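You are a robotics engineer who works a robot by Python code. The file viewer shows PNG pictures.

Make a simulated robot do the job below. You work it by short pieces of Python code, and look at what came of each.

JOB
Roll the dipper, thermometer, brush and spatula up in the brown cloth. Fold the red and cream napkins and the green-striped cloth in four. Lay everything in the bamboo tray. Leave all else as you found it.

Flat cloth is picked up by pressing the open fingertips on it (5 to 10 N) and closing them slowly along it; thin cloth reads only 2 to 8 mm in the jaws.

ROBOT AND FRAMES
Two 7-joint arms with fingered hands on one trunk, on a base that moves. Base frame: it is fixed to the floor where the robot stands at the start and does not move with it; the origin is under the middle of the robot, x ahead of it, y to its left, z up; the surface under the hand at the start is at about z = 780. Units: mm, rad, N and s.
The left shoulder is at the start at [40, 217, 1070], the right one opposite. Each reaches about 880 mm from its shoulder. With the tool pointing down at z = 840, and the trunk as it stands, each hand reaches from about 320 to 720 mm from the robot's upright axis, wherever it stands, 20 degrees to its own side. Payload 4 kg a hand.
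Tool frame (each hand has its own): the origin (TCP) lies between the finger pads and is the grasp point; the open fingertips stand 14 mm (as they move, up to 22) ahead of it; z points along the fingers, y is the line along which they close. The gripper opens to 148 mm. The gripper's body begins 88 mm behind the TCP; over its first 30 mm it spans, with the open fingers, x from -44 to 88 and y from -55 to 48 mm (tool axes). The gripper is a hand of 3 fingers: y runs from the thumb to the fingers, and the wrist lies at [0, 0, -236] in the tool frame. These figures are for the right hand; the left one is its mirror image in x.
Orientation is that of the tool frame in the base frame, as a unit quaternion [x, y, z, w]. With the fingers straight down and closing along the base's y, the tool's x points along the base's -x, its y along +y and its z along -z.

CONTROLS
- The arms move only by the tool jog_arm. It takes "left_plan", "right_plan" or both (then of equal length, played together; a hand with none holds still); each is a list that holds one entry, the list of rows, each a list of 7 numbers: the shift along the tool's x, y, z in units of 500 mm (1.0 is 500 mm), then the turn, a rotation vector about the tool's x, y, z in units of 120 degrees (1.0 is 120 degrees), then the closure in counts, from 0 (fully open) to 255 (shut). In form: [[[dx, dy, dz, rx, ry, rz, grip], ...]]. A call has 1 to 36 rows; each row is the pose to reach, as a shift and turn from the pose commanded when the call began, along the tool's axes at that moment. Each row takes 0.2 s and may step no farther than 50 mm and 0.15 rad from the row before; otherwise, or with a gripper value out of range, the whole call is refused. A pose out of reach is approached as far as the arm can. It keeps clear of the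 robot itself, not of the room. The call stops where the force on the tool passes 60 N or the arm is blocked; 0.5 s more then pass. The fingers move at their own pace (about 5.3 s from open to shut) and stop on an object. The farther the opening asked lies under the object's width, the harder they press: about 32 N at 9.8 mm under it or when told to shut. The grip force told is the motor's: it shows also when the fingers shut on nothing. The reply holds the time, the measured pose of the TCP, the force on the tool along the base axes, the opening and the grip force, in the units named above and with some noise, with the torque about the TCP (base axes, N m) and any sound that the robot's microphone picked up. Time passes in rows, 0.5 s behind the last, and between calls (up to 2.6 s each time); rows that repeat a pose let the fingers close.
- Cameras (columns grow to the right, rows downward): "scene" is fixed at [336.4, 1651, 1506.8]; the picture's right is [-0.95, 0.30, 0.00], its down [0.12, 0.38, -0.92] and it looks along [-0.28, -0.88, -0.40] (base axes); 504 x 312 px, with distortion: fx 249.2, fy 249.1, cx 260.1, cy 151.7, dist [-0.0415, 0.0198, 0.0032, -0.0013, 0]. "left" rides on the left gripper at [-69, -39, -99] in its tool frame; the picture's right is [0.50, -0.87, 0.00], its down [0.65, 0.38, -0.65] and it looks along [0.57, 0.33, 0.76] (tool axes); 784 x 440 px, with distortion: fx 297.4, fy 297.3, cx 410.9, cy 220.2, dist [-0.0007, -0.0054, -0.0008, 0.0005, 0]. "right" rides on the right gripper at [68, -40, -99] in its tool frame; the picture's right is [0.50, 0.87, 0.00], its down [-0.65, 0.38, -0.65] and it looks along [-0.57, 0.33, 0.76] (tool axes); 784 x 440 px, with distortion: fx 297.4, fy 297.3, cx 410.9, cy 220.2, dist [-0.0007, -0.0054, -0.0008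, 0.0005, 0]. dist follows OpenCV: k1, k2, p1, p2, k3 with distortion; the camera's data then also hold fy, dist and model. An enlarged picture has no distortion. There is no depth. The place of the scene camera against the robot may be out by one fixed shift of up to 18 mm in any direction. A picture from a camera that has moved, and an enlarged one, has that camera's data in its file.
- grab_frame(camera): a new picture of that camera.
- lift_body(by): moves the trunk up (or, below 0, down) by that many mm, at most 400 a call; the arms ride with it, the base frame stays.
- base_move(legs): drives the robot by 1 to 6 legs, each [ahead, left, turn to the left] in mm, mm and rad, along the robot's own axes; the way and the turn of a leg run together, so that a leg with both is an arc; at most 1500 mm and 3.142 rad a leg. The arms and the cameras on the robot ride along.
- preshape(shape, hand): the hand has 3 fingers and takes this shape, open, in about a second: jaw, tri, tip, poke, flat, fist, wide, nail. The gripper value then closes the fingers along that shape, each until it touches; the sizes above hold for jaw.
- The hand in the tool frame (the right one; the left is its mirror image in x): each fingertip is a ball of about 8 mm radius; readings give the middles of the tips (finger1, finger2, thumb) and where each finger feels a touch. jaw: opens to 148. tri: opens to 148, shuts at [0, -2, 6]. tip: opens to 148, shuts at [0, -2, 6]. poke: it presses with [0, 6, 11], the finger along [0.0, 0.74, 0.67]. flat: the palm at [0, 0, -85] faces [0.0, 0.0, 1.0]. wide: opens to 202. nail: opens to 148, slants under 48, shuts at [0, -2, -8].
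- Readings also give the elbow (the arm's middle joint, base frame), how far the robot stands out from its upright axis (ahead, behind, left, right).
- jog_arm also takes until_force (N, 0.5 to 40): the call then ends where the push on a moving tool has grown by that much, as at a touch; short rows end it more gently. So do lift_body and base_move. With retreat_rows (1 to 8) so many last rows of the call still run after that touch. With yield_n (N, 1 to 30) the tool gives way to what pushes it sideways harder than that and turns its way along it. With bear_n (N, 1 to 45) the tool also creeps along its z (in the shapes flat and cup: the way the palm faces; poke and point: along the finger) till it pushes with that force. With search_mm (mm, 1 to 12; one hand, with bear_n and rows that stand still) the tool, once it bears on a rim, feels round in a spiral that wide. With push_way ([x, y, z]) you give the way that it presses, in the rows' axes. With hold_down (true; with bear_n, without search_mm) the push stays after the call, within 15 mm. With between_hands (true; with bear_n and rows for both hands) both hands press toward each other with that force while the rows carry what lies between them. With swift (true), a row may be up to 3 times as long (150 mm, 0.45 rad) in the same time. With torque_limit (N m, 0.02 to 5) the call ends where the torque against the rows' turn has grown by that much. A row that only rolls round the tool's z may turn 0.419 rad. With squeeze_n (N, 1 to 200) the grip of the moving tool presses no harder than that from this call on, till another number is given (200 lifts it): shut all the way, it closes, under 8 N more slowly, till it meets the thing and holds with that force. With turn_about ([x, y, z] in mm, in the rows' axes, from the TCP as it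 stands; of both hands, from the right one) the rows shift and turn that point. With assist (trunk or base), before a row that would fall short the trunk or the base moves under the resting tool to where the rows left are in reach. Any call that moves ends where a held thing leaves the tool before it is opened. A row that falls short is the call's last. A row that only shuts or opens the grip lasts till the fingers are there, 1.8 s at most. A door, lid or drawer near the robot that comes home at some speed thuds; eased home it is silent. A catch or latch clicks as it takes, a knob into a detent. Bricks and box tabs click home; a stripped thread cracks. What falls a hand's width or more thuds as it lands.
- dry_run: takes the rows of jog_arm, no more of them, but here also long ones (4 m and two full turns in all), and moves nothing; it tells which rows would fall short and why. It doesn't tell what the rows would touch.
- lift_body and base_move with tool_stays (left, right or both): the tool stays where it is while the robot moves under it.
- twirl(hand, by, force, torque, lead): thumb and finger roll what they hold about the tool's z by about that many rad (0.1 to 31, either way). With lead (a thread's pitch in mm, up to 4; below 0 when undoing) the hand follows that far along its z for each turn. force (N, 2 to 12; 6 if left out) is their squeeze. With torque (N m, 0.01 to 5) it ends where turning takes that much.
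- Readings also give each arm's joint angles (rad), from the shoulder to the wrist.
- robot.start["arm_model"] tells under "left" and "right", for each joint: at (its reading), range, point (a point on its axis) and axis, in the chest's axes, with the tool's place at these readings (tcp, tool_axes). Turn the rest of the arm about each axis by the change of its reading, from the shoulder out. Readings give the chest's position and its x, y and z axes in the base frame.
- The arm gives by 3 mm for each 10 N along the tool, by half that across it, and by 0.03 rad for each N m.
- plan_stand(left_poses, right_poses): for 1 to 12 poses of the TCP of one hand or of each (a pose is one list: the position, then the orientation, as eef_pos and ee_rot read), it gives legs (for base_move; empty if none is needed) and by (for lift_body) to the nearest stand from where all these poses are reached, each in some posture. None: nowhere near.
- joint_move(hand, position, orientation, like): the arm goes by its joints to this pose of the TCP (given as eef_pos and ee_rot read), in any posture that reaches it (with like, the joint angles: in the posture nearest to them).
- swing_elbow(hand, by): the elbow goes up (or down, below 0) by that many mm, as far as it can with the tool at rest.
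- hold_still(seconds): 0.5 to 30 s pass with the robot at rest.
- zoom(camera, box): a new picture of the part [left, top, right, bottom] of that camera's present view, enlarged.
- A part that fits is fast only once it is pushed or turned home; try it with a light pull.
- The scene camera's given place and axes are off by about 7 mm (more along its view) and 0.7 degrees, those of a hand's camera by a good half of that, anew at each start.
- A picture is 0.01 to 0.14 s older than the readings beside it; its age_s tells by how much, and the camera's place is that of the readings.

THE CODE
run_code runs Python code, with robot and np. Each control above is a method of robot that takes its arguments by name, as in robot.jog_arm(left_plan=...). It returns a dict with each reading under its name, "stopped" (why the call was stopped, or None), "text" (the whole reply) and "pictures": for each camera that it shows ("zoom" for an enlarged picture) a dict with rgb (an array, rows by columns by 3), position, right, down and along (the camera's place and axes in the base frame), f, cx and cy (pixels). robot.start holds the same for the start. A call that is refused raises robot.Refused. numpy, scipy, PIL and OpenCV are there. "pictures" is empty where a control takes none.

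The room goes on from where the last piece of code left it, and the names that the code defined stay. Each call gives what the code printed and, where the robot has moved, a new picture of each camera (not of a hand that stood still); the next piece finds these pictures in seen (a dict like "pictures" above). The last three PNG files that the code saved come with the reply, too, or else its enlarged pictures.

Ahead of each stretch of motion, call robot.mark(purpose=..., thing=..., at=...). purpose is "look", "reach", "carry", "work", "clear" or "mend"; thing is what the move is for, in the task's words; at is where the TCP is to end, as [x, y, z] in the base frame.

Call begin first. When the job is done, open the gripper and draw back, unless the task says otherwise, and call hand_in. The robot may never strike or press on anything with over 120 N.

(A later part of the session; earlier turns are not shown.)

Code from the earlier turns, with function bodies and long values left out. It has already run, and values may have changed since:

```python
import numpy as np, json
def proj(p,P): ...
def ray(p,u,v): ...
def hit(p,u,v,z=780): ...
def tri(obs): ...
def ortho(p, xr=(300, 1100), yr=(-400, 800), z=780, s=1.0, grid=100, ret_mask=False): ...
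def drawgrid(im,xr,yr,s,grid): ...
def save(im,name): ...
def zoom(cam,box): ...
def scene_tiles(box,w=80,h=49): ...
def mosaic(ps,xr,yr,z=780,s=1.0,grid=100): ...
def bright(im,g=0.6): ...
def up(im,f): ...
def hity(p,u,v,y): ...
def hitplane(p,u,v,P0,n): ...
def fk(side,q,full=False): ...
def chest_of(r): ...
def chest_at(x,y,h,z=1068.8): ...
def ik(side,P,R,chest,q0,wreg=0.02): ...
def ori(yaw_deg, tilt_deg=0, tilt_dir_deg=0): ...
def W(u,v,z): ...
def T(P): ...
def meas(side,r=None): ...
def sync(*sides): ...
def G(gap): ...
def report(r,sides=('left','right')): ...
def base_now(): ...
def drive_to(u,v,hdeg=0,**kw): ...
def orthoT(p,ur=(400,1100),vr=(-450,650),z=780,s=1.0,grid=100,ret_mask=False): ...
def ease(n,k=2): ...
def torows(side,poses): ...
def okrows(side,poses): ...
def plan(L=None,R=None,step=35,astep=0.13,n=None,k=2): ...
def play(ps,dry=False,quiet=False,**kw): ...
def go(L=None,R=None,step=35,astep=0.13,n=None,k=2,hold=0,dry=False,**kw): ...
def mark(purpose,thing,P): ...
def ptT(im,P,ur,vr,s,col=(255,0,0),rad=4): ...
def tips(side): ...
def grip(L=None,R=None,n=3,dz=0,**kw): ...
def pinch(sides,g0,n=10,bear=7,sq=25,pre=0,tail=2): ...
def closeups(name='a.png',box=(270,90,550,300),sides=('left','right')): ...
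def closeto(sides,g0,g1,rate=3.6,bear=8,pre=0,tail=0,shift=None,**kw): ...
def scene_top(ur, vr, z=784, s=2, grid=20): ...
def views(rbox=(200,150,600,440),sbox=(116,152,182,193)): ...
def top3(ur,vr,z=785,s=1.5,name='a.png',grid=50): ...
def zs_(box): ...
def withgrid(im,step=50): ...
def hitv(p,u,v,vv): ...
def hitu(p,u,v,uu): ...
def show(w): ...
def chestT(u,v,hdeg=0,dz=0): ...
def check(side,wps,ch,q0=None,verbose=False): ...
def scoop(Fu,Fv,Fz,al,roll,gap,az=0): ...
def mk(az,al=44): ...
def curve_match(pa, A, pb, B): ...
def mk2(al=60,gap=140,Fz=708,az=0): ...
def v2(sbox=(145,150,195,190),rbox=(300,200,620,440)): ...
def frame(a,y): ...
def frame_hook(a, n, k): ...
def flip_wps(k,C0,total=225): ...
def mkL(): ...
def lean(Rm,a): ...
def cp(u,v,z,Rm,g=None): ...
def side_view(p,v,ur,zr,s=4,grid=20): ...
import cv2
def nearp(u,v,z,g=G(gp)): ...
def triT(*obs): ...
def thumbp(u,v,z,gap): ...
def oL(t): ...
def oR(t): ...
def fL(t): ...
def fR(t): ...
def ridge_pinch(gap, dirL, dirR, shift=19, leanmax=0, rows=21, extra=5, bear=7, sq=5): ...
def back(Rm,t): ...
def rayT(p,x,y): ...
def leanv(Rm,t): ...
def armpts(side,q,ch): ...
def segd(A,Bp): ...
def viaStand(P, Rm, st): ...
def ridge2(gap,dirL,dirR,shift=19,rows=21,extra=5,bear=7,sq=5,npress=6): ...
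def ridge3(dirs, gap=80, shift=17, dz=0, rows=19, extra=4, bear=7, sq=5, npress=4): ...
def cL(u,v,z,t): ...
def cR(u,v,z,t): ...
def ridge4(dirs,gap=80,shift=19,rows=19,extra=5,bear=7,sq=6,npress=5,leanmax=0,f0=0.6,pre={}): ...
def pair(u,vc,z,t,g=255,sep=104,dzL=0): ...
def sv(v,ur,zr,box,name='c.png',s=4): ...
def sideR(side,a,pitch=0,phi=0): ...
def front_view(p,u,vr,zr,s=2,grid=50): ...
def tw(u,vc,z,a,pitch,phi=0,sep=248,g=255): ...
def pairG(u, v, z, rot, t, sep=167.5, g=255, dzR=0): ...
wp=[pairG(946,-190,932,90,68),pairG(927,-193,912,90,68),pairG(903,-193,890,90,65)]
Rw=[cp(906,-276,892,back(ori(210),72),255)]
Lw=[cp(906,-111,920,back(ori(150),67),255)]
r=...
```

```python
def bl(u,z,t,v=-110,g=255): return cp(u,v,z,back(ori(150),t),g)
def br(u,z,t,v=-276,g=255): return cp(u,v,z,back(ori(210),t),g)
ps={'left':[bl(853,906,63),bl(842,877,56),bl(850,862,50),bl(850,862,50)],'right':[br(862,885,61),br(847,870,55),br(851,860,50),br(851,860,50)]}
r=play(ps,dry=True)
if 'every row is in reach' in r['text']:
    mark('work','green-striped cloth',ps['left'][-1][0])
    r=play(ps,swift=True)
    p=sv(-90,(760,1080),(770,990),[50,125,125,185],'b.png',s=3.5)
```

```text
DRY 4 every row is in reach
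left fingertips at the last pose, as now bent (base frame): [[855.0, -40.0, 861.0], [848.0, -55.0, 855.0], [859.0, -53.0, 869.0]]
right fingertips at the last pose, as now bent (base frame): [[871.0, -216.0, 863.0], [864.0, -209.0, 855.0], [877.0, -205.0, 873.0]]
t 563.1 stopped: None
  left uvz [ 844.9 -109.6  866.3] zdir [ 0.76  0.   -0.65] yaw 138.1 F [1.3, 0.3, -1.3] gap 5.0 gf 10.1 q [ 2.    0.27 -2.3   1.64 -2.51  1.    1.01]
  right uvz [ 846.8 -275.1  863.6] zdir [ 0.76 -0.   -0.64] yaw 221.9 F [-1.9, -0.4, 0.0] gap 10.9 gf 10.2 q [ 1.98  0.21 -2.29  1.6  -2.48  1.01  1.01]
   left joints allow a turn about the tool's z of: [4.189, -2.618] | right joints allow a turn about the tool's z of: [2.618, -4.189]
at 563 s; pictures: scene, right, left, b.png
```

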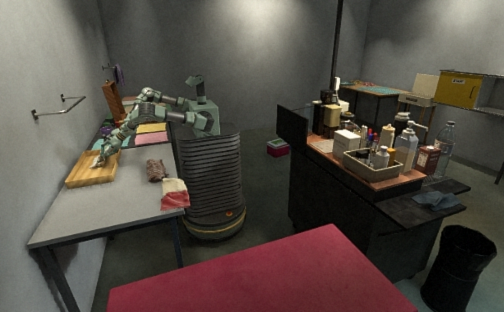

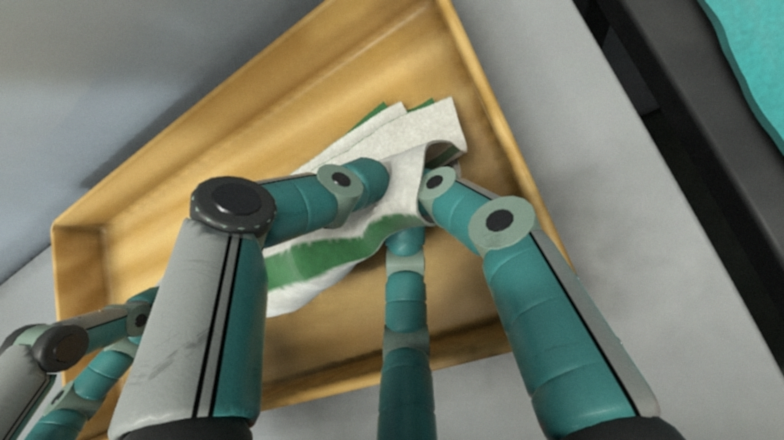

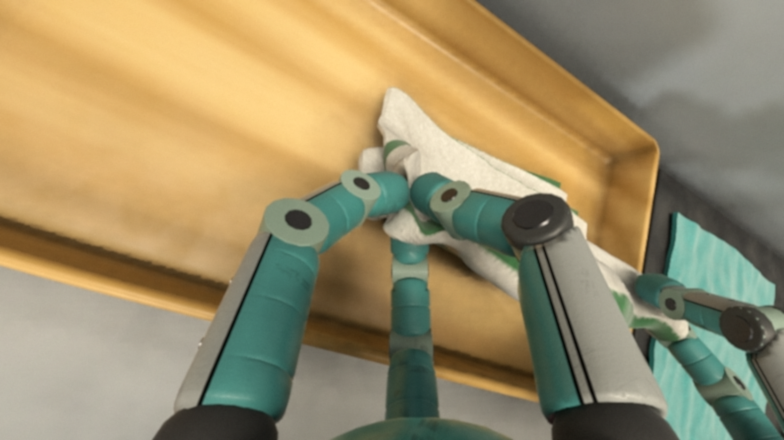

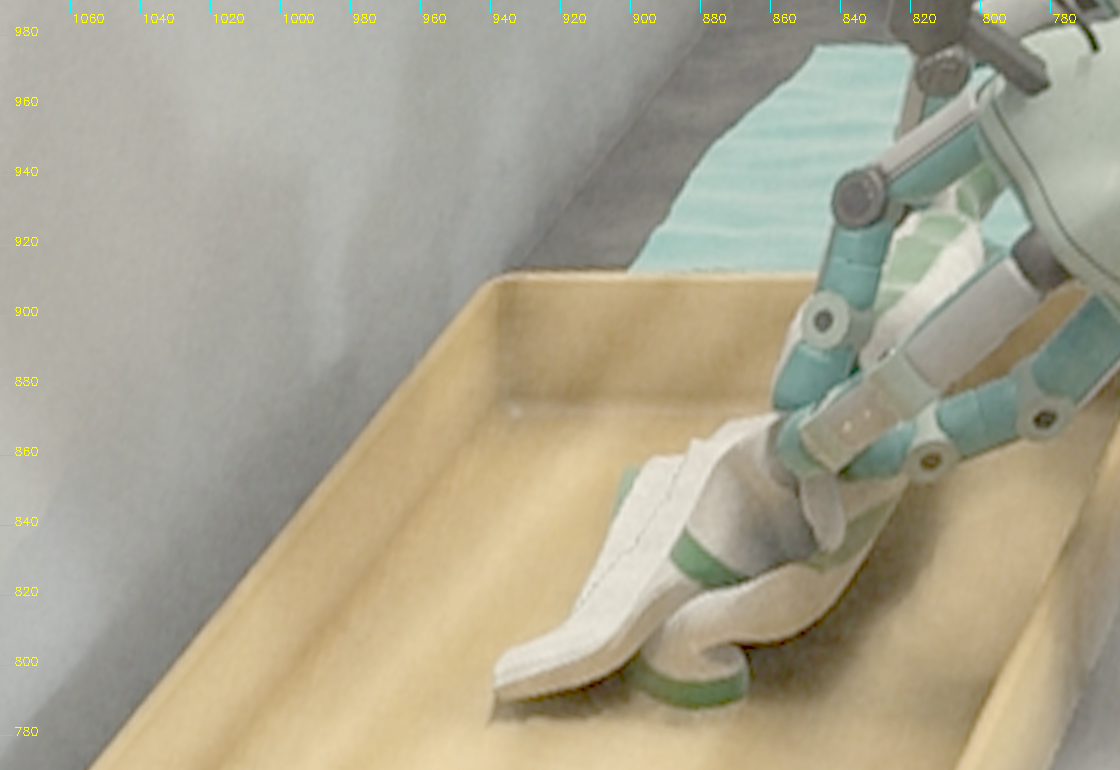

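```python
Lw=[bl(856,890,56,v=-116),bl(862,915,61,v=-138)]; Rw=[br(858,842,43),br(864,826,36)]
r=go(L=Lw,R=Rw,dry=True,step=12,astep=0.08)
if 'every row is in reach' in r['text']:
    mark('mend','green-striped cloth',Lw[-1][0])
    r=go(L=Lw,R=Rw,step=12,astep=0.08)
    p=sv(-90,(760,1080),(770,990),[50,125,125,185],'b.png',s=3.5)
```

```text
DRY 8 every row is in reach
left fingertips at the last pose, as now bent (base frame): [[869.0, -67.0, 914.0], [864.0, -82.0, 906.0], [872.0, -80.0, 922.0]]
right fingertips at the last pose, as now bent (base frame): [[884.0, -215.0, 828.0], [875.0, -208.0, 822.0], [892.0, -204.0, 837.0]]
t 565.2 stopped: None
  left uvz [ 856.8 -138.6  918.3] zdir [ 0.87  0.   -0.49] yaw 130.3 F [1.7, 0.6, -2.0] gap 5.0 gf 9.6 q [ 2.03  0.22 -2.28  1.67 -2.72  1.13  1.13]
  right uvz [ 860.9 -275.5  831.2] zdir [ 0.59 -0.   -0.81] yaw 215.5 F [-1.1, -0.8, -0.3] gap 10.9 gf 10.2 q [ 1.89  0.18 -2.21  1.31 -2.02  0.98  0.52]
   left joints allow a turn about the tool's z of: [4.363, -2.094] | right joints allow a turn about the tool's z of: [2.967, -3.491]
at 565 s; pictures: scene, right, left, b.png
```

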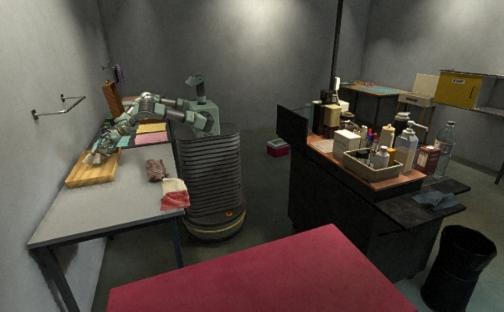

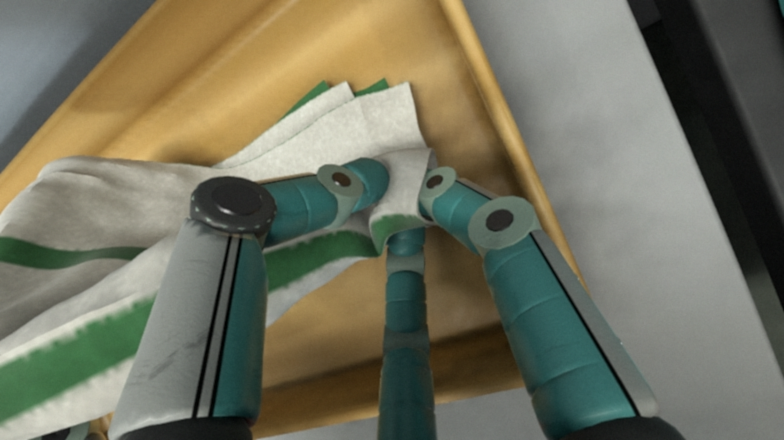

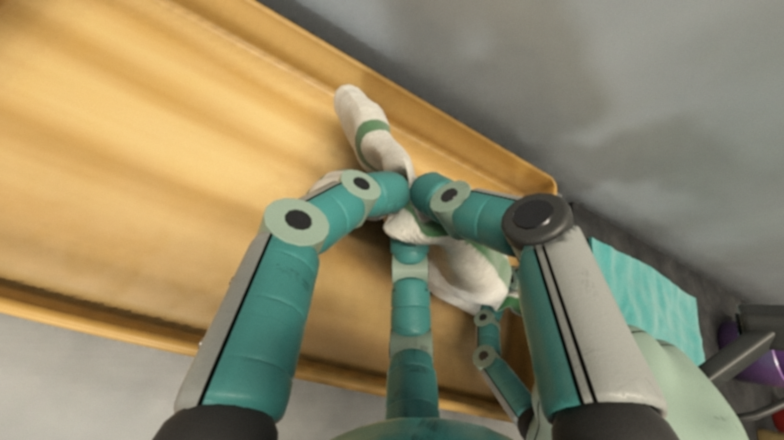

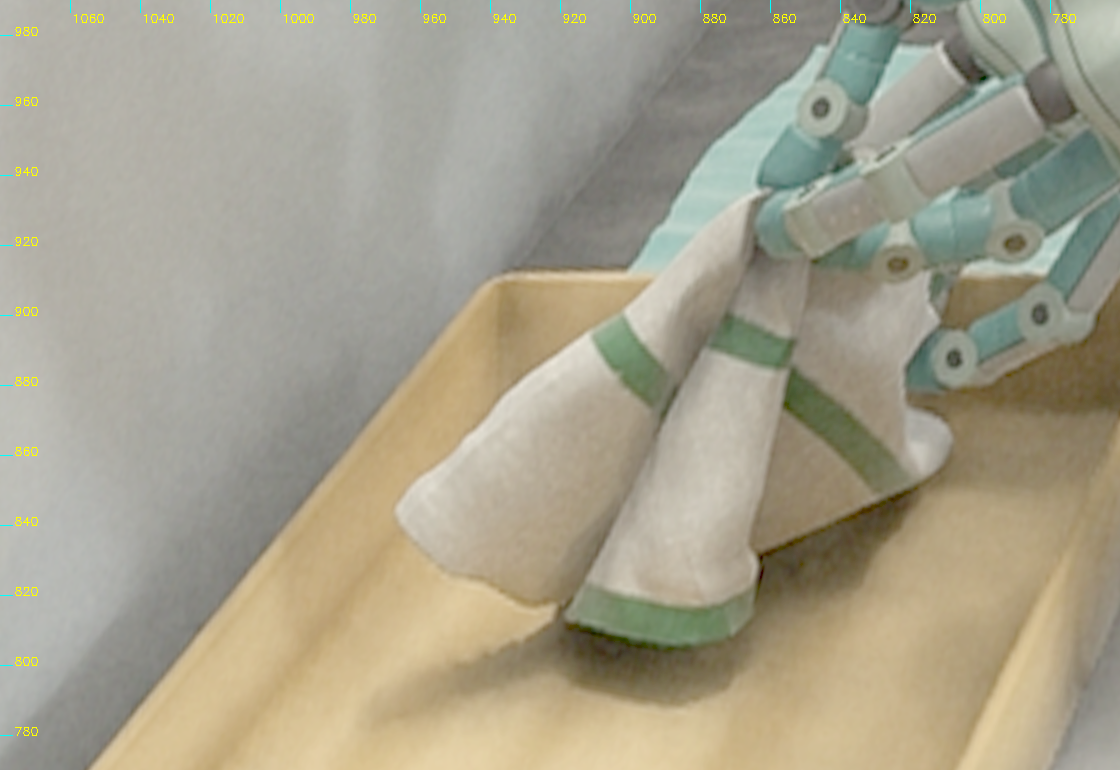

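```python
Lw=[bl(853,900,59,v=-143),bl(846,878,54,v=-142)]
mark('work','green-striped cloth',W(860,-109,833))
r=go(L=Lw,step=14,astep=0.08)
p=sv(-90,(760,1080),(770,990),[50,125,125,185],'b.png',s=3.5)
```

```text
t 566.7 stopped: None
  left uvz [ 840.7 -142.3  882.4] zdir [ 0.81  0.   -0.59] yaw 135.6 F [0.9, 0.1, -1.0] gap 5.0 gf 9.9 q [ 2.01  0.21 -2.28  1.67 -2.6   1.09  1.09]
   left joints allow a turn about the tool's z of: [4.363, -2.443]
at 567 s; pictures: scene, left, b.png
```

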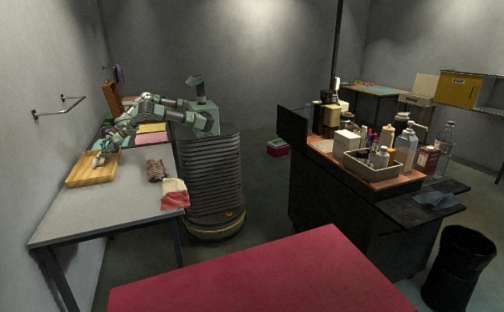

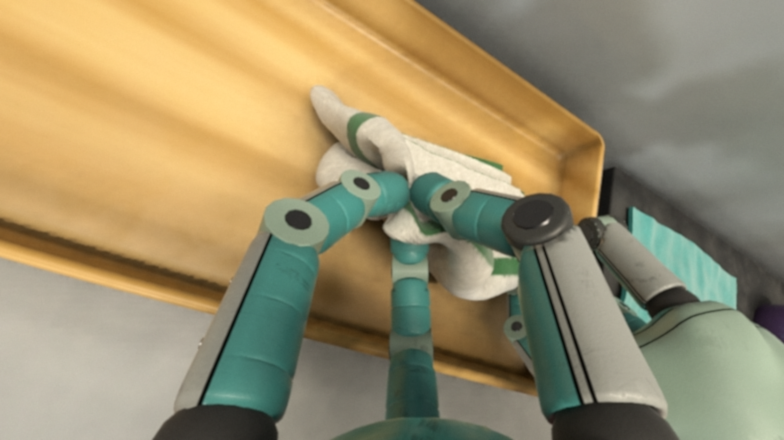

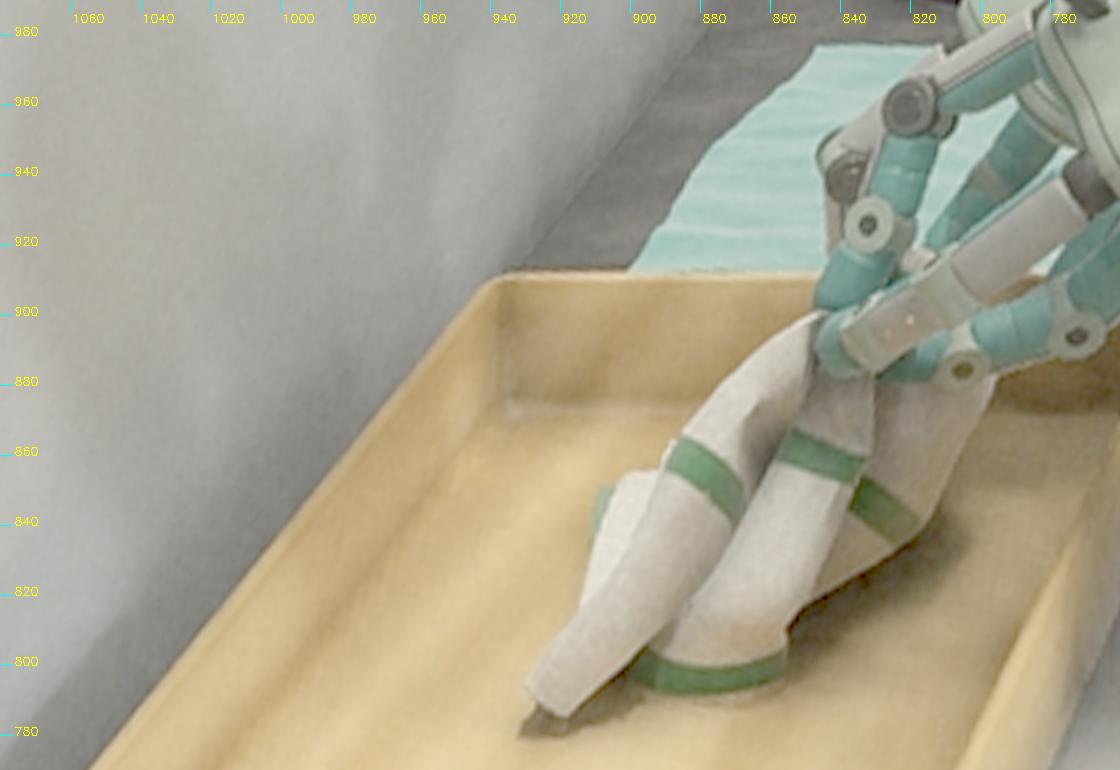

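```python
a=zoom('left',[260,60,560,320]); save(bright(cv2.resize(a['rgb'],None,fx=1.5,fy=1.5),0.8),'b.png')
top3((760,1020),(-340,20),792,1.7,'a.png')
ps_=zs_([75,150,115,178]); save(bright(cv2.resize(ps_['rgb'],None,fx=2.5,fy=2.5,interpolation=cv2.INTER_CUBIC),0.7),'c.png')
```

```text
at 567 s; pictures: b.png, a.png, c.png
```

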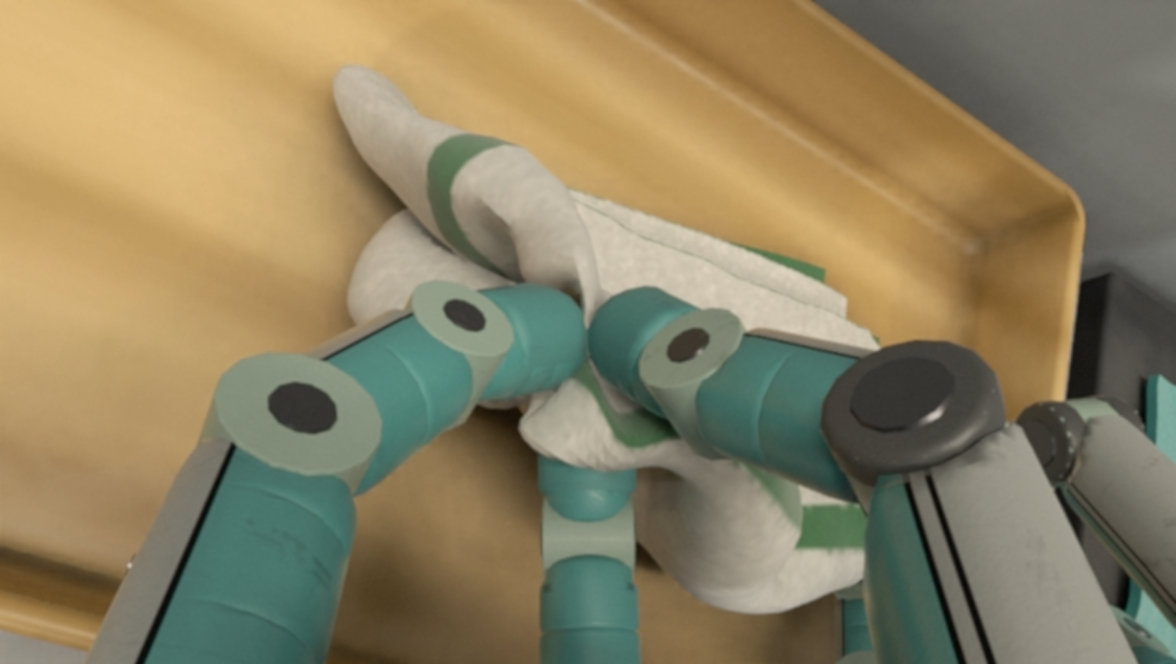

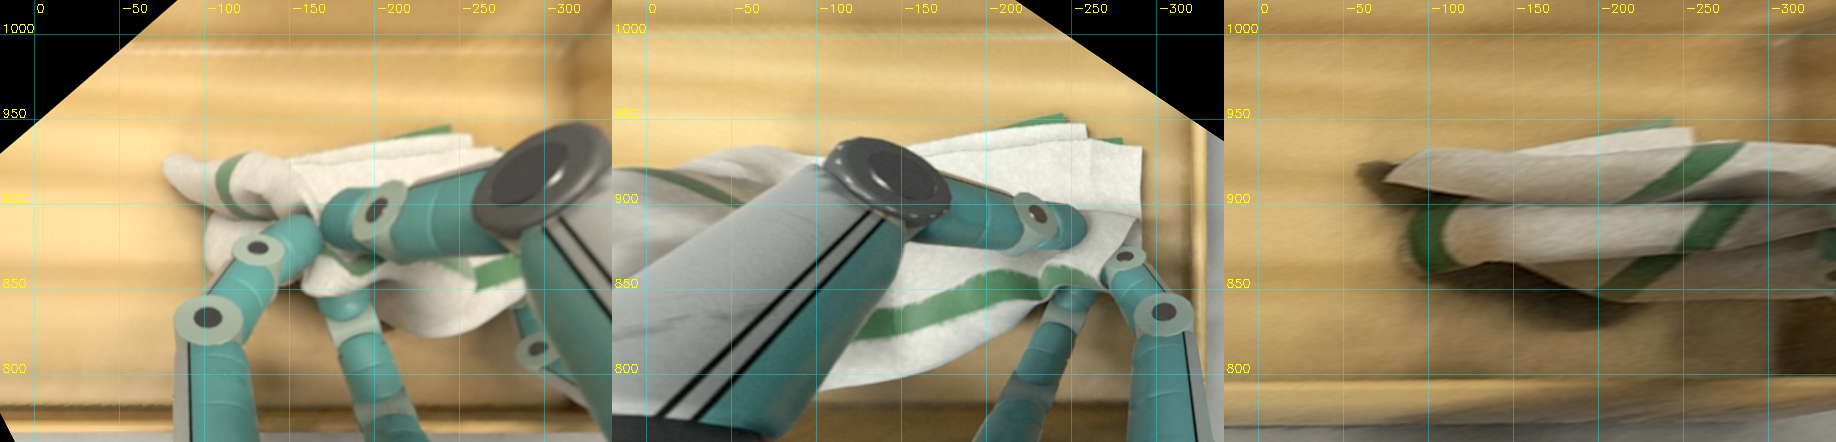

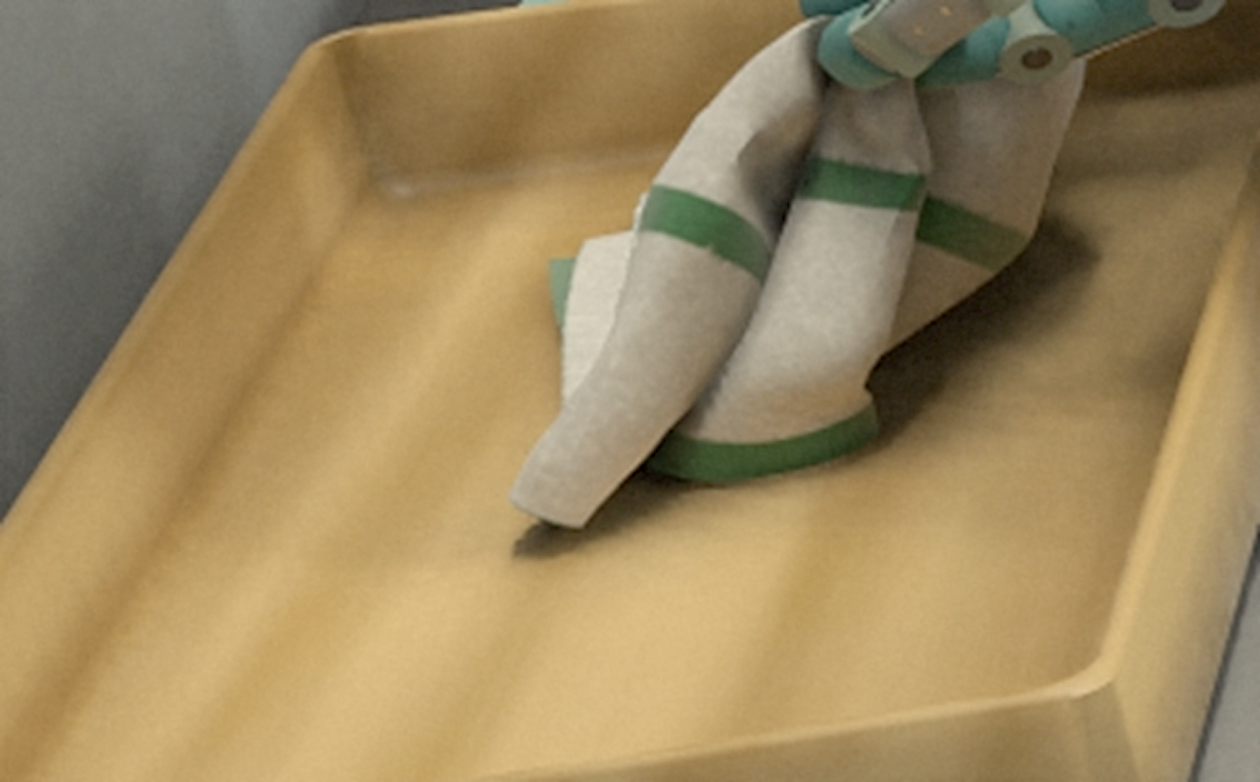

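```python
Lw=[bl(850,930,50,v=-122),bl(835,975,40,v=-107),bl(750,972,20,v=-105),bl(695,950,6,v=-105),bl(692,925,4,v=-105)]
Rw=[br(858,885,40),br(835,970,38,v=-274),br(750,972,20,v=-272),br(695,950,6,v=-272),br(692,925,4,v=-272)]
r=go(L=Lw,R=Rw,dry=True,step=22,astep=0.1)
if 'every row is in reach' in r['text']:
    mark('mend','green-striped cloth',Lw[-1][0])
    r=go(L=Lw,R=Rw,step=22,astep=0.1)
    p=sv(-90,(600,900),(770,990),[90,120,160,180],'b.png',s=3.5)
    b=zoom('right',[280,10,560,290]); save(bright(cv2.resize(b['rgb'],None,fx=1.5,fy=1.5),0.7),'c.png')
```

```text
DRY 17 every row is in reach
left fingertips at the last pose, as now bent (base frame): [[695.0, -47.0, 924.0], [687.0, -62.0, 926.0], [705.0, -59.0, 927.0]]
right fingertips at the last pose, as now bent (base frame): [[713.0, -223.0, 925.0], [702.0, -216.0, 926.0], [724.0, -212.0, 928.0]]
t 570.6 stopped: None
  left uvz [ 691.  -105.3  932. ] zdir [ 0.07  0.   -1.  ] yaw 149.8 F [0.0, -0.7, 0.3] gap 5.0 gf 9.8 q [ 2.17  0.33 -2.11  1.51 -1.48  1.54 -0.  ]
  right uvz [ 691.6 -271.2  931.6] zdir [ 0.07 -0.   -1.  ] yaw 210.2 F [-0.4, -0.9, 0.3] gap 10.9 gf 10.0 q [ 2.14  0.25 -2.08  1.46 -1.48  1.55  0.02]
   left joints allow a turn about the tool's z of: [2.967, -3.142] | right joints allow a turn about the tool's z of: [2.967, -2.967]
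at 571 s; pictures: scene, right, left, b.png, c.png
```

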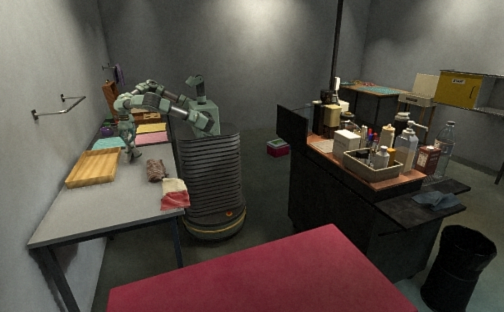

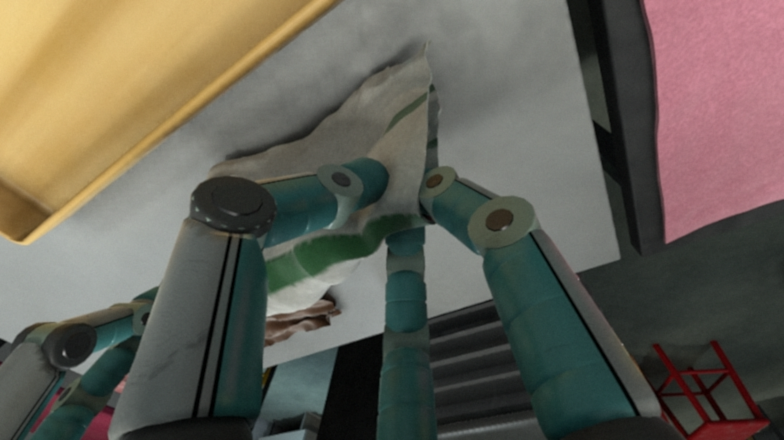

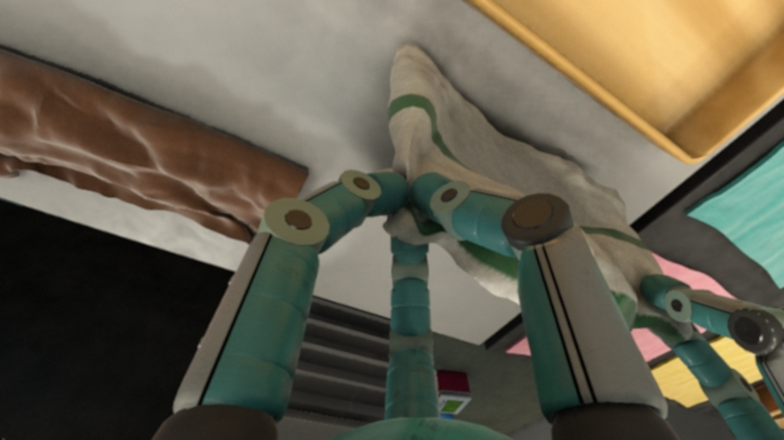

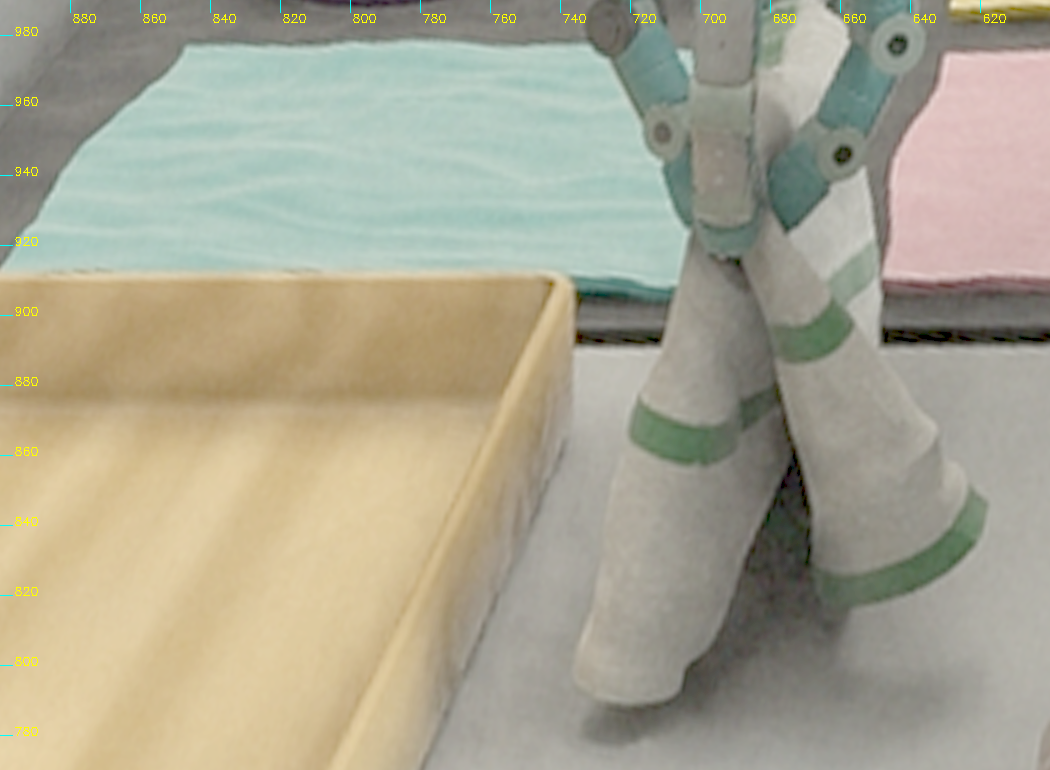

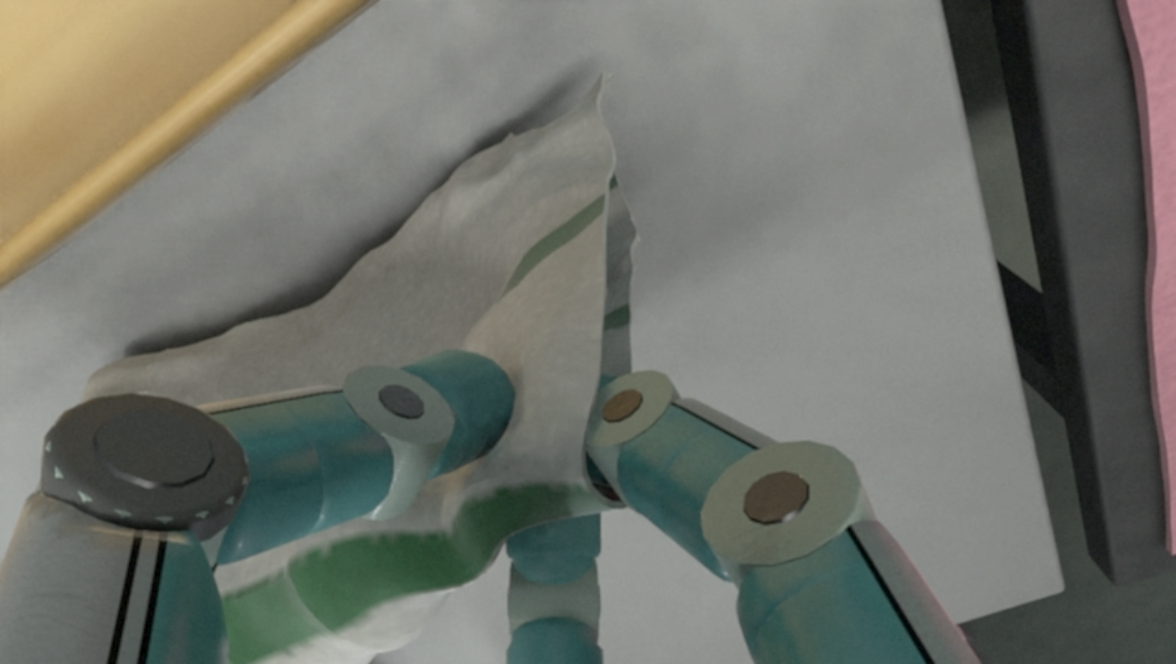

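```python
pts=[(755,924,8),(810,900,13),(865,864,20),(915,833,28),(952,815,33)]
Lw=[bl(u,z,t,v=-105) for u,z,t in pts]; Rw=[br(u,z,t,v=-272) for u,z,t in pts]
r=go(L=Lw,R=Rw,dry=True,step=18,astep=0.1)
if 'every row is in reach' in r['text']:
    mark('carry','green-striped cloth',Lw[-1][0])
    r=go(L=Lw,R=Rw,step=18,astep=0.1)
    ps_=zs_([70,142,120,180]); save(bright(cv2.resize(ps_['rgb'],None,fx=2.5,fy=2.5,interpolation=cv2.INTER_CUBIC),0.7),'c.png')
    top3((760,1020),(-340,20),795,1.7,'a.png')
```

```text
DRY 18 right hand would fall short: row 18 (row 18: the arm is stretched; short by 6.0 mm and 0.017 rad; no clear posture reaches the last pose from here; it does with the base 100.0 mm ahead and 0.0 to the left; it does with the tool turned by [0.244, -0.436, 0.14] rad about the base axes; with assist the robot looks for a place from which the rows are in reach)
left fingertips at the last pose, as now bent (base frame): [[955.0, -28.0, 814.0], [947.0, -43.0, 810.0], [962.0, -41.0, 820.0]]
right fingertips at the last pose, as now bent (base frame): [[972.0, -205.0, 817.0], [963.0, -198.0, 812.0], [980.0, -194.0, 825.0]]
at 572 s; pictures: scene
```

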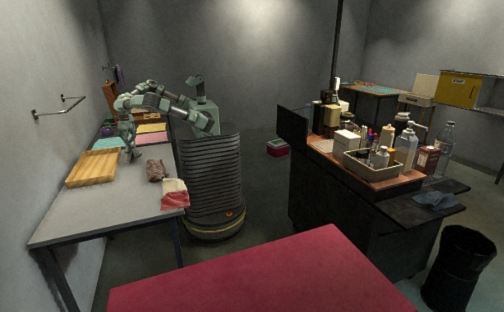

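```python
pts=[(755,924,8,0),(810,900,13,6),(865,864,21,12),(915,833,31,15),(950,814,38,16)]
Lw=[bl(u,z,t,v=-105+dv) for u,z,t,dv in pts]; Rw=[br(u,z,t,v=-272+dv) for u,z,t,dv in pts]
r=go(L=Lw,R=Rw,dry=True,step=18,astep=0.1)
if 'every row is in reach' in r['text']:
    mark('carry','green-striped cloth',Lw[-1][0])
    r=go(L=Lw,R=Rw,step=18,astep=0.1)
    ps_=zs_([70,142,120,180]); save(bright(cv2.resize(ps_['rgb'],None,fx=2.5,fy=2.5,interpolation=cv2.INTER_CUBIC),0.7),'c.png')
    top3((760,1020),(-340,20),795,1.7,'a.png')
```

```text
DRY 18 every row is in reach
left fingertips at the last pose, as now bent (base frame): [[952.0, -12.0, 813.0], [945.0, -27.0, 808.0], [959.0, -25.0, 820.0]]
right fingertips at the last pose, as now bent (base frame): [[969.0, -189.0, 816.0], [960.0, -183.0, 811.0], [976.0, -178.0, 825.0]]
t 576.7 stopped: None
  left uvz [946.4 -88.8 819.4] zdir [ 0.62 -0.   -0.79] yaw 143.7 F [0.7, -0.3, -0.8] gap 5.0 gf 10.2 q [ 1.72  0.14 -2.14  0.82 -1.82  0.9   0.09]
  right uvz [ 946.5 -256.1  818.5] zdir [ 0.62 -0.   -0.79] yaw 216.3 F [-1.9, 0.0, 0.2] gap 10.6 gf 9.8 q [ 1.68 -0.04 -2.14  0.64 -1.77  0.95  0.04]
   left joints allow a turn about the tool's z of: [2.967, -2.967] | right joints allow a turn about the tool's z of: [2.967, -2.967]
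at 577 s; pictures: scene, right, left, c.png, a.png
```

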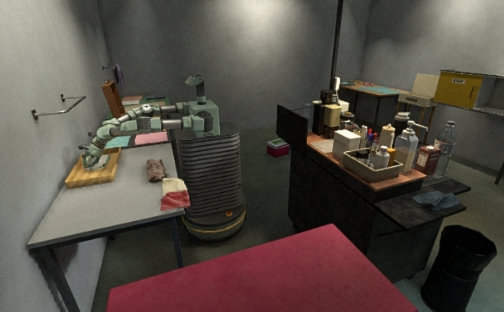

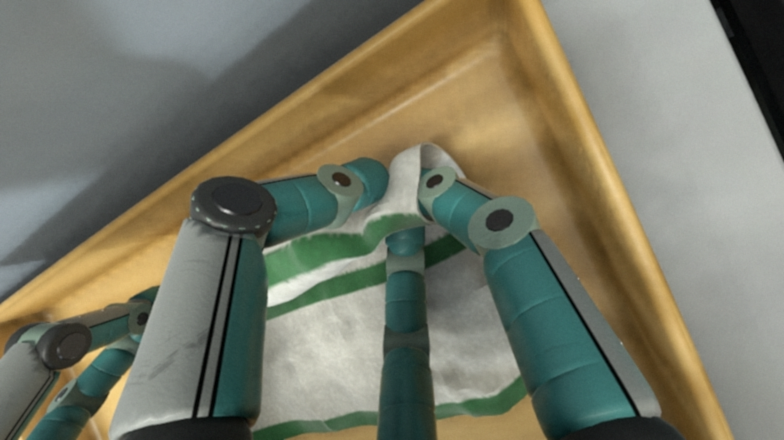

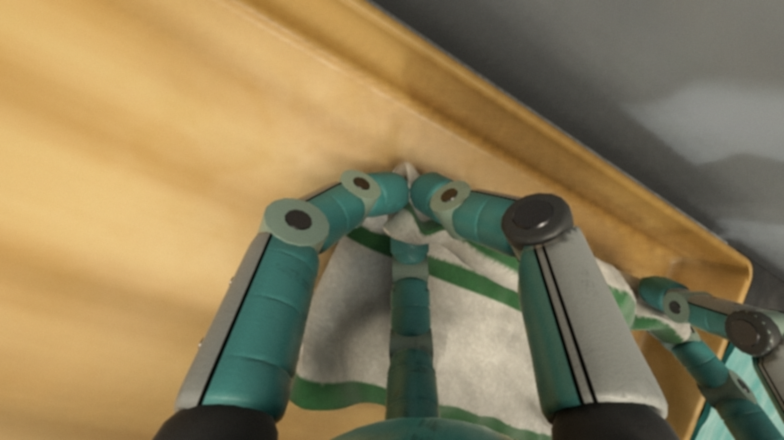

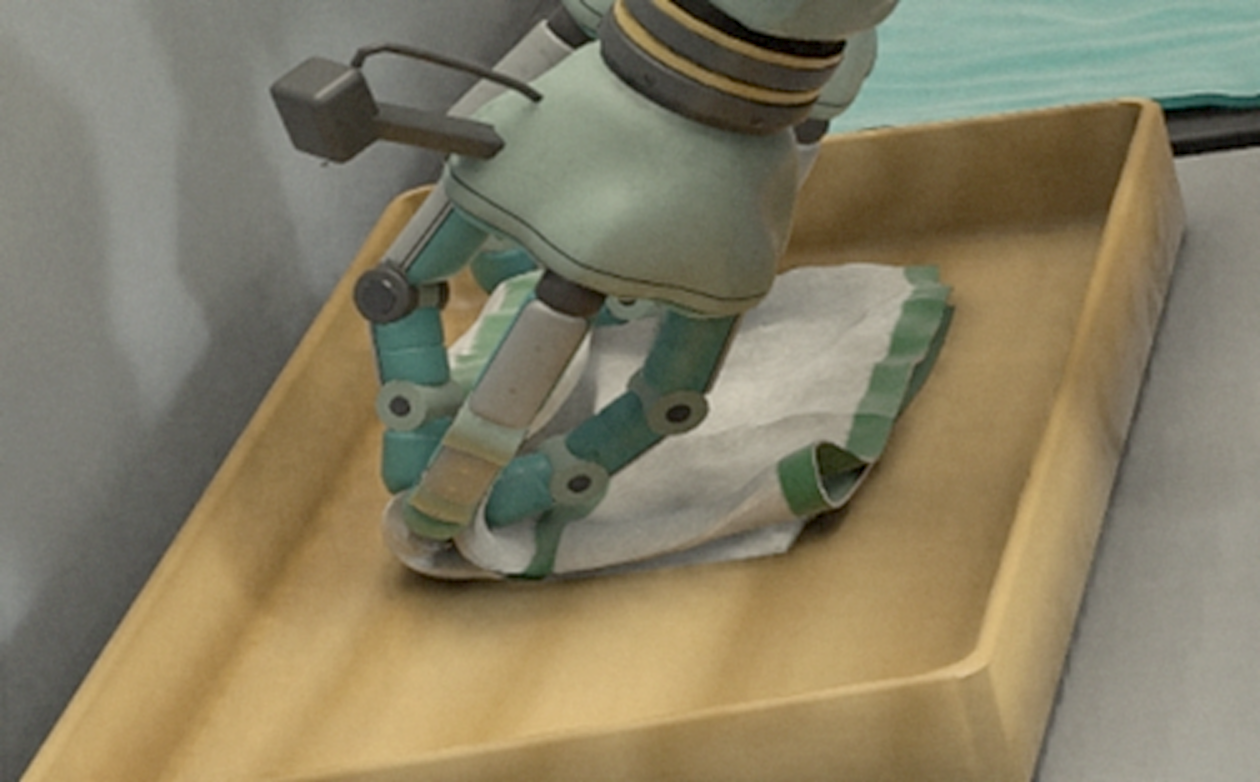

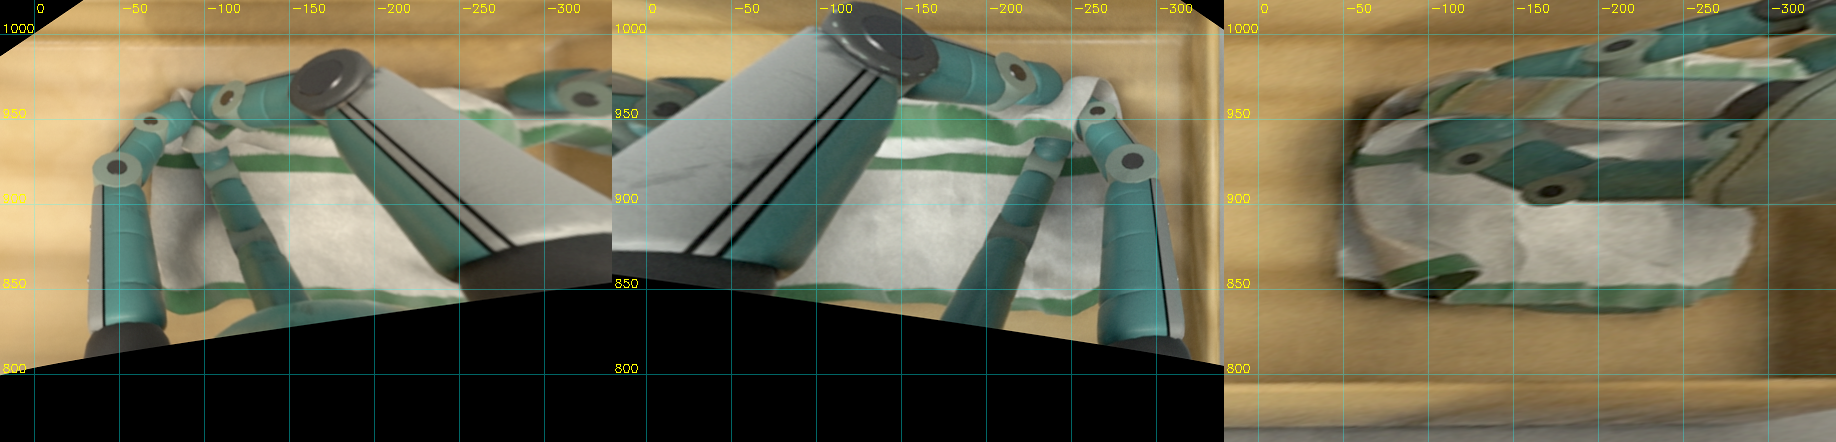

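```python
mark('clear','green-striped cloth',W(940,-60,900))
Lw=[bl(950,818,38,v=-88,g=G(26)),bl(951,826,38,v=-85,g=G(46)),bl(953,845,38,v=-68,g=G(52)),bl(945,895,38,v=-58,g=G(55))]
Rw=[br(950,818,38,v=-257,g=G(26)),br(951,826,38,v=-259,g=G(46)),br(953,845,38,v=-270,g=G(52)),br(945,895,38,v=-284,g=G(55))]
r=go(L=Lw,R=Rw,step=16)
ps_=zs_([70,142,120,180]); save(bright(cv2.resize(ps_['rgb'],None,fx=2.5,fy=2.5,interpolation=cv2.INTER_CUBIC),0.7),'c.png')
top3((760,1020),(-340,20),798,1.7,'a.png')
```

```text
t 580.5 stopped: None
  left uvz [940.7 -58.1 900.5] zdir [ 0.62 -0.   -0.79] yaw 143.7 F [0.6, 0.0, -1.2] gap 54.9 gf 0.1 q [ 1.86  0.22 -2.11  0.9  -1.77  1.   -0.03]
  right uvz [ 941.1 -283.2  900.1] zdir [ 0.62 -0.   -0.79] yaw 216.3 F [-0.9, -0.9, -0.8] gap 55.4 gf 0.1 q [ 1.84  0.05 -2.12  0.76 -1.74  1.05 -0.02]
   left joints allow a turn about the tool's z of: [2.793, -3.142] | right joints allow a turn about the tool's z of: [2.967, -2.967]
at 581 s; pictures: scene, right, left, c.png, a.png
```

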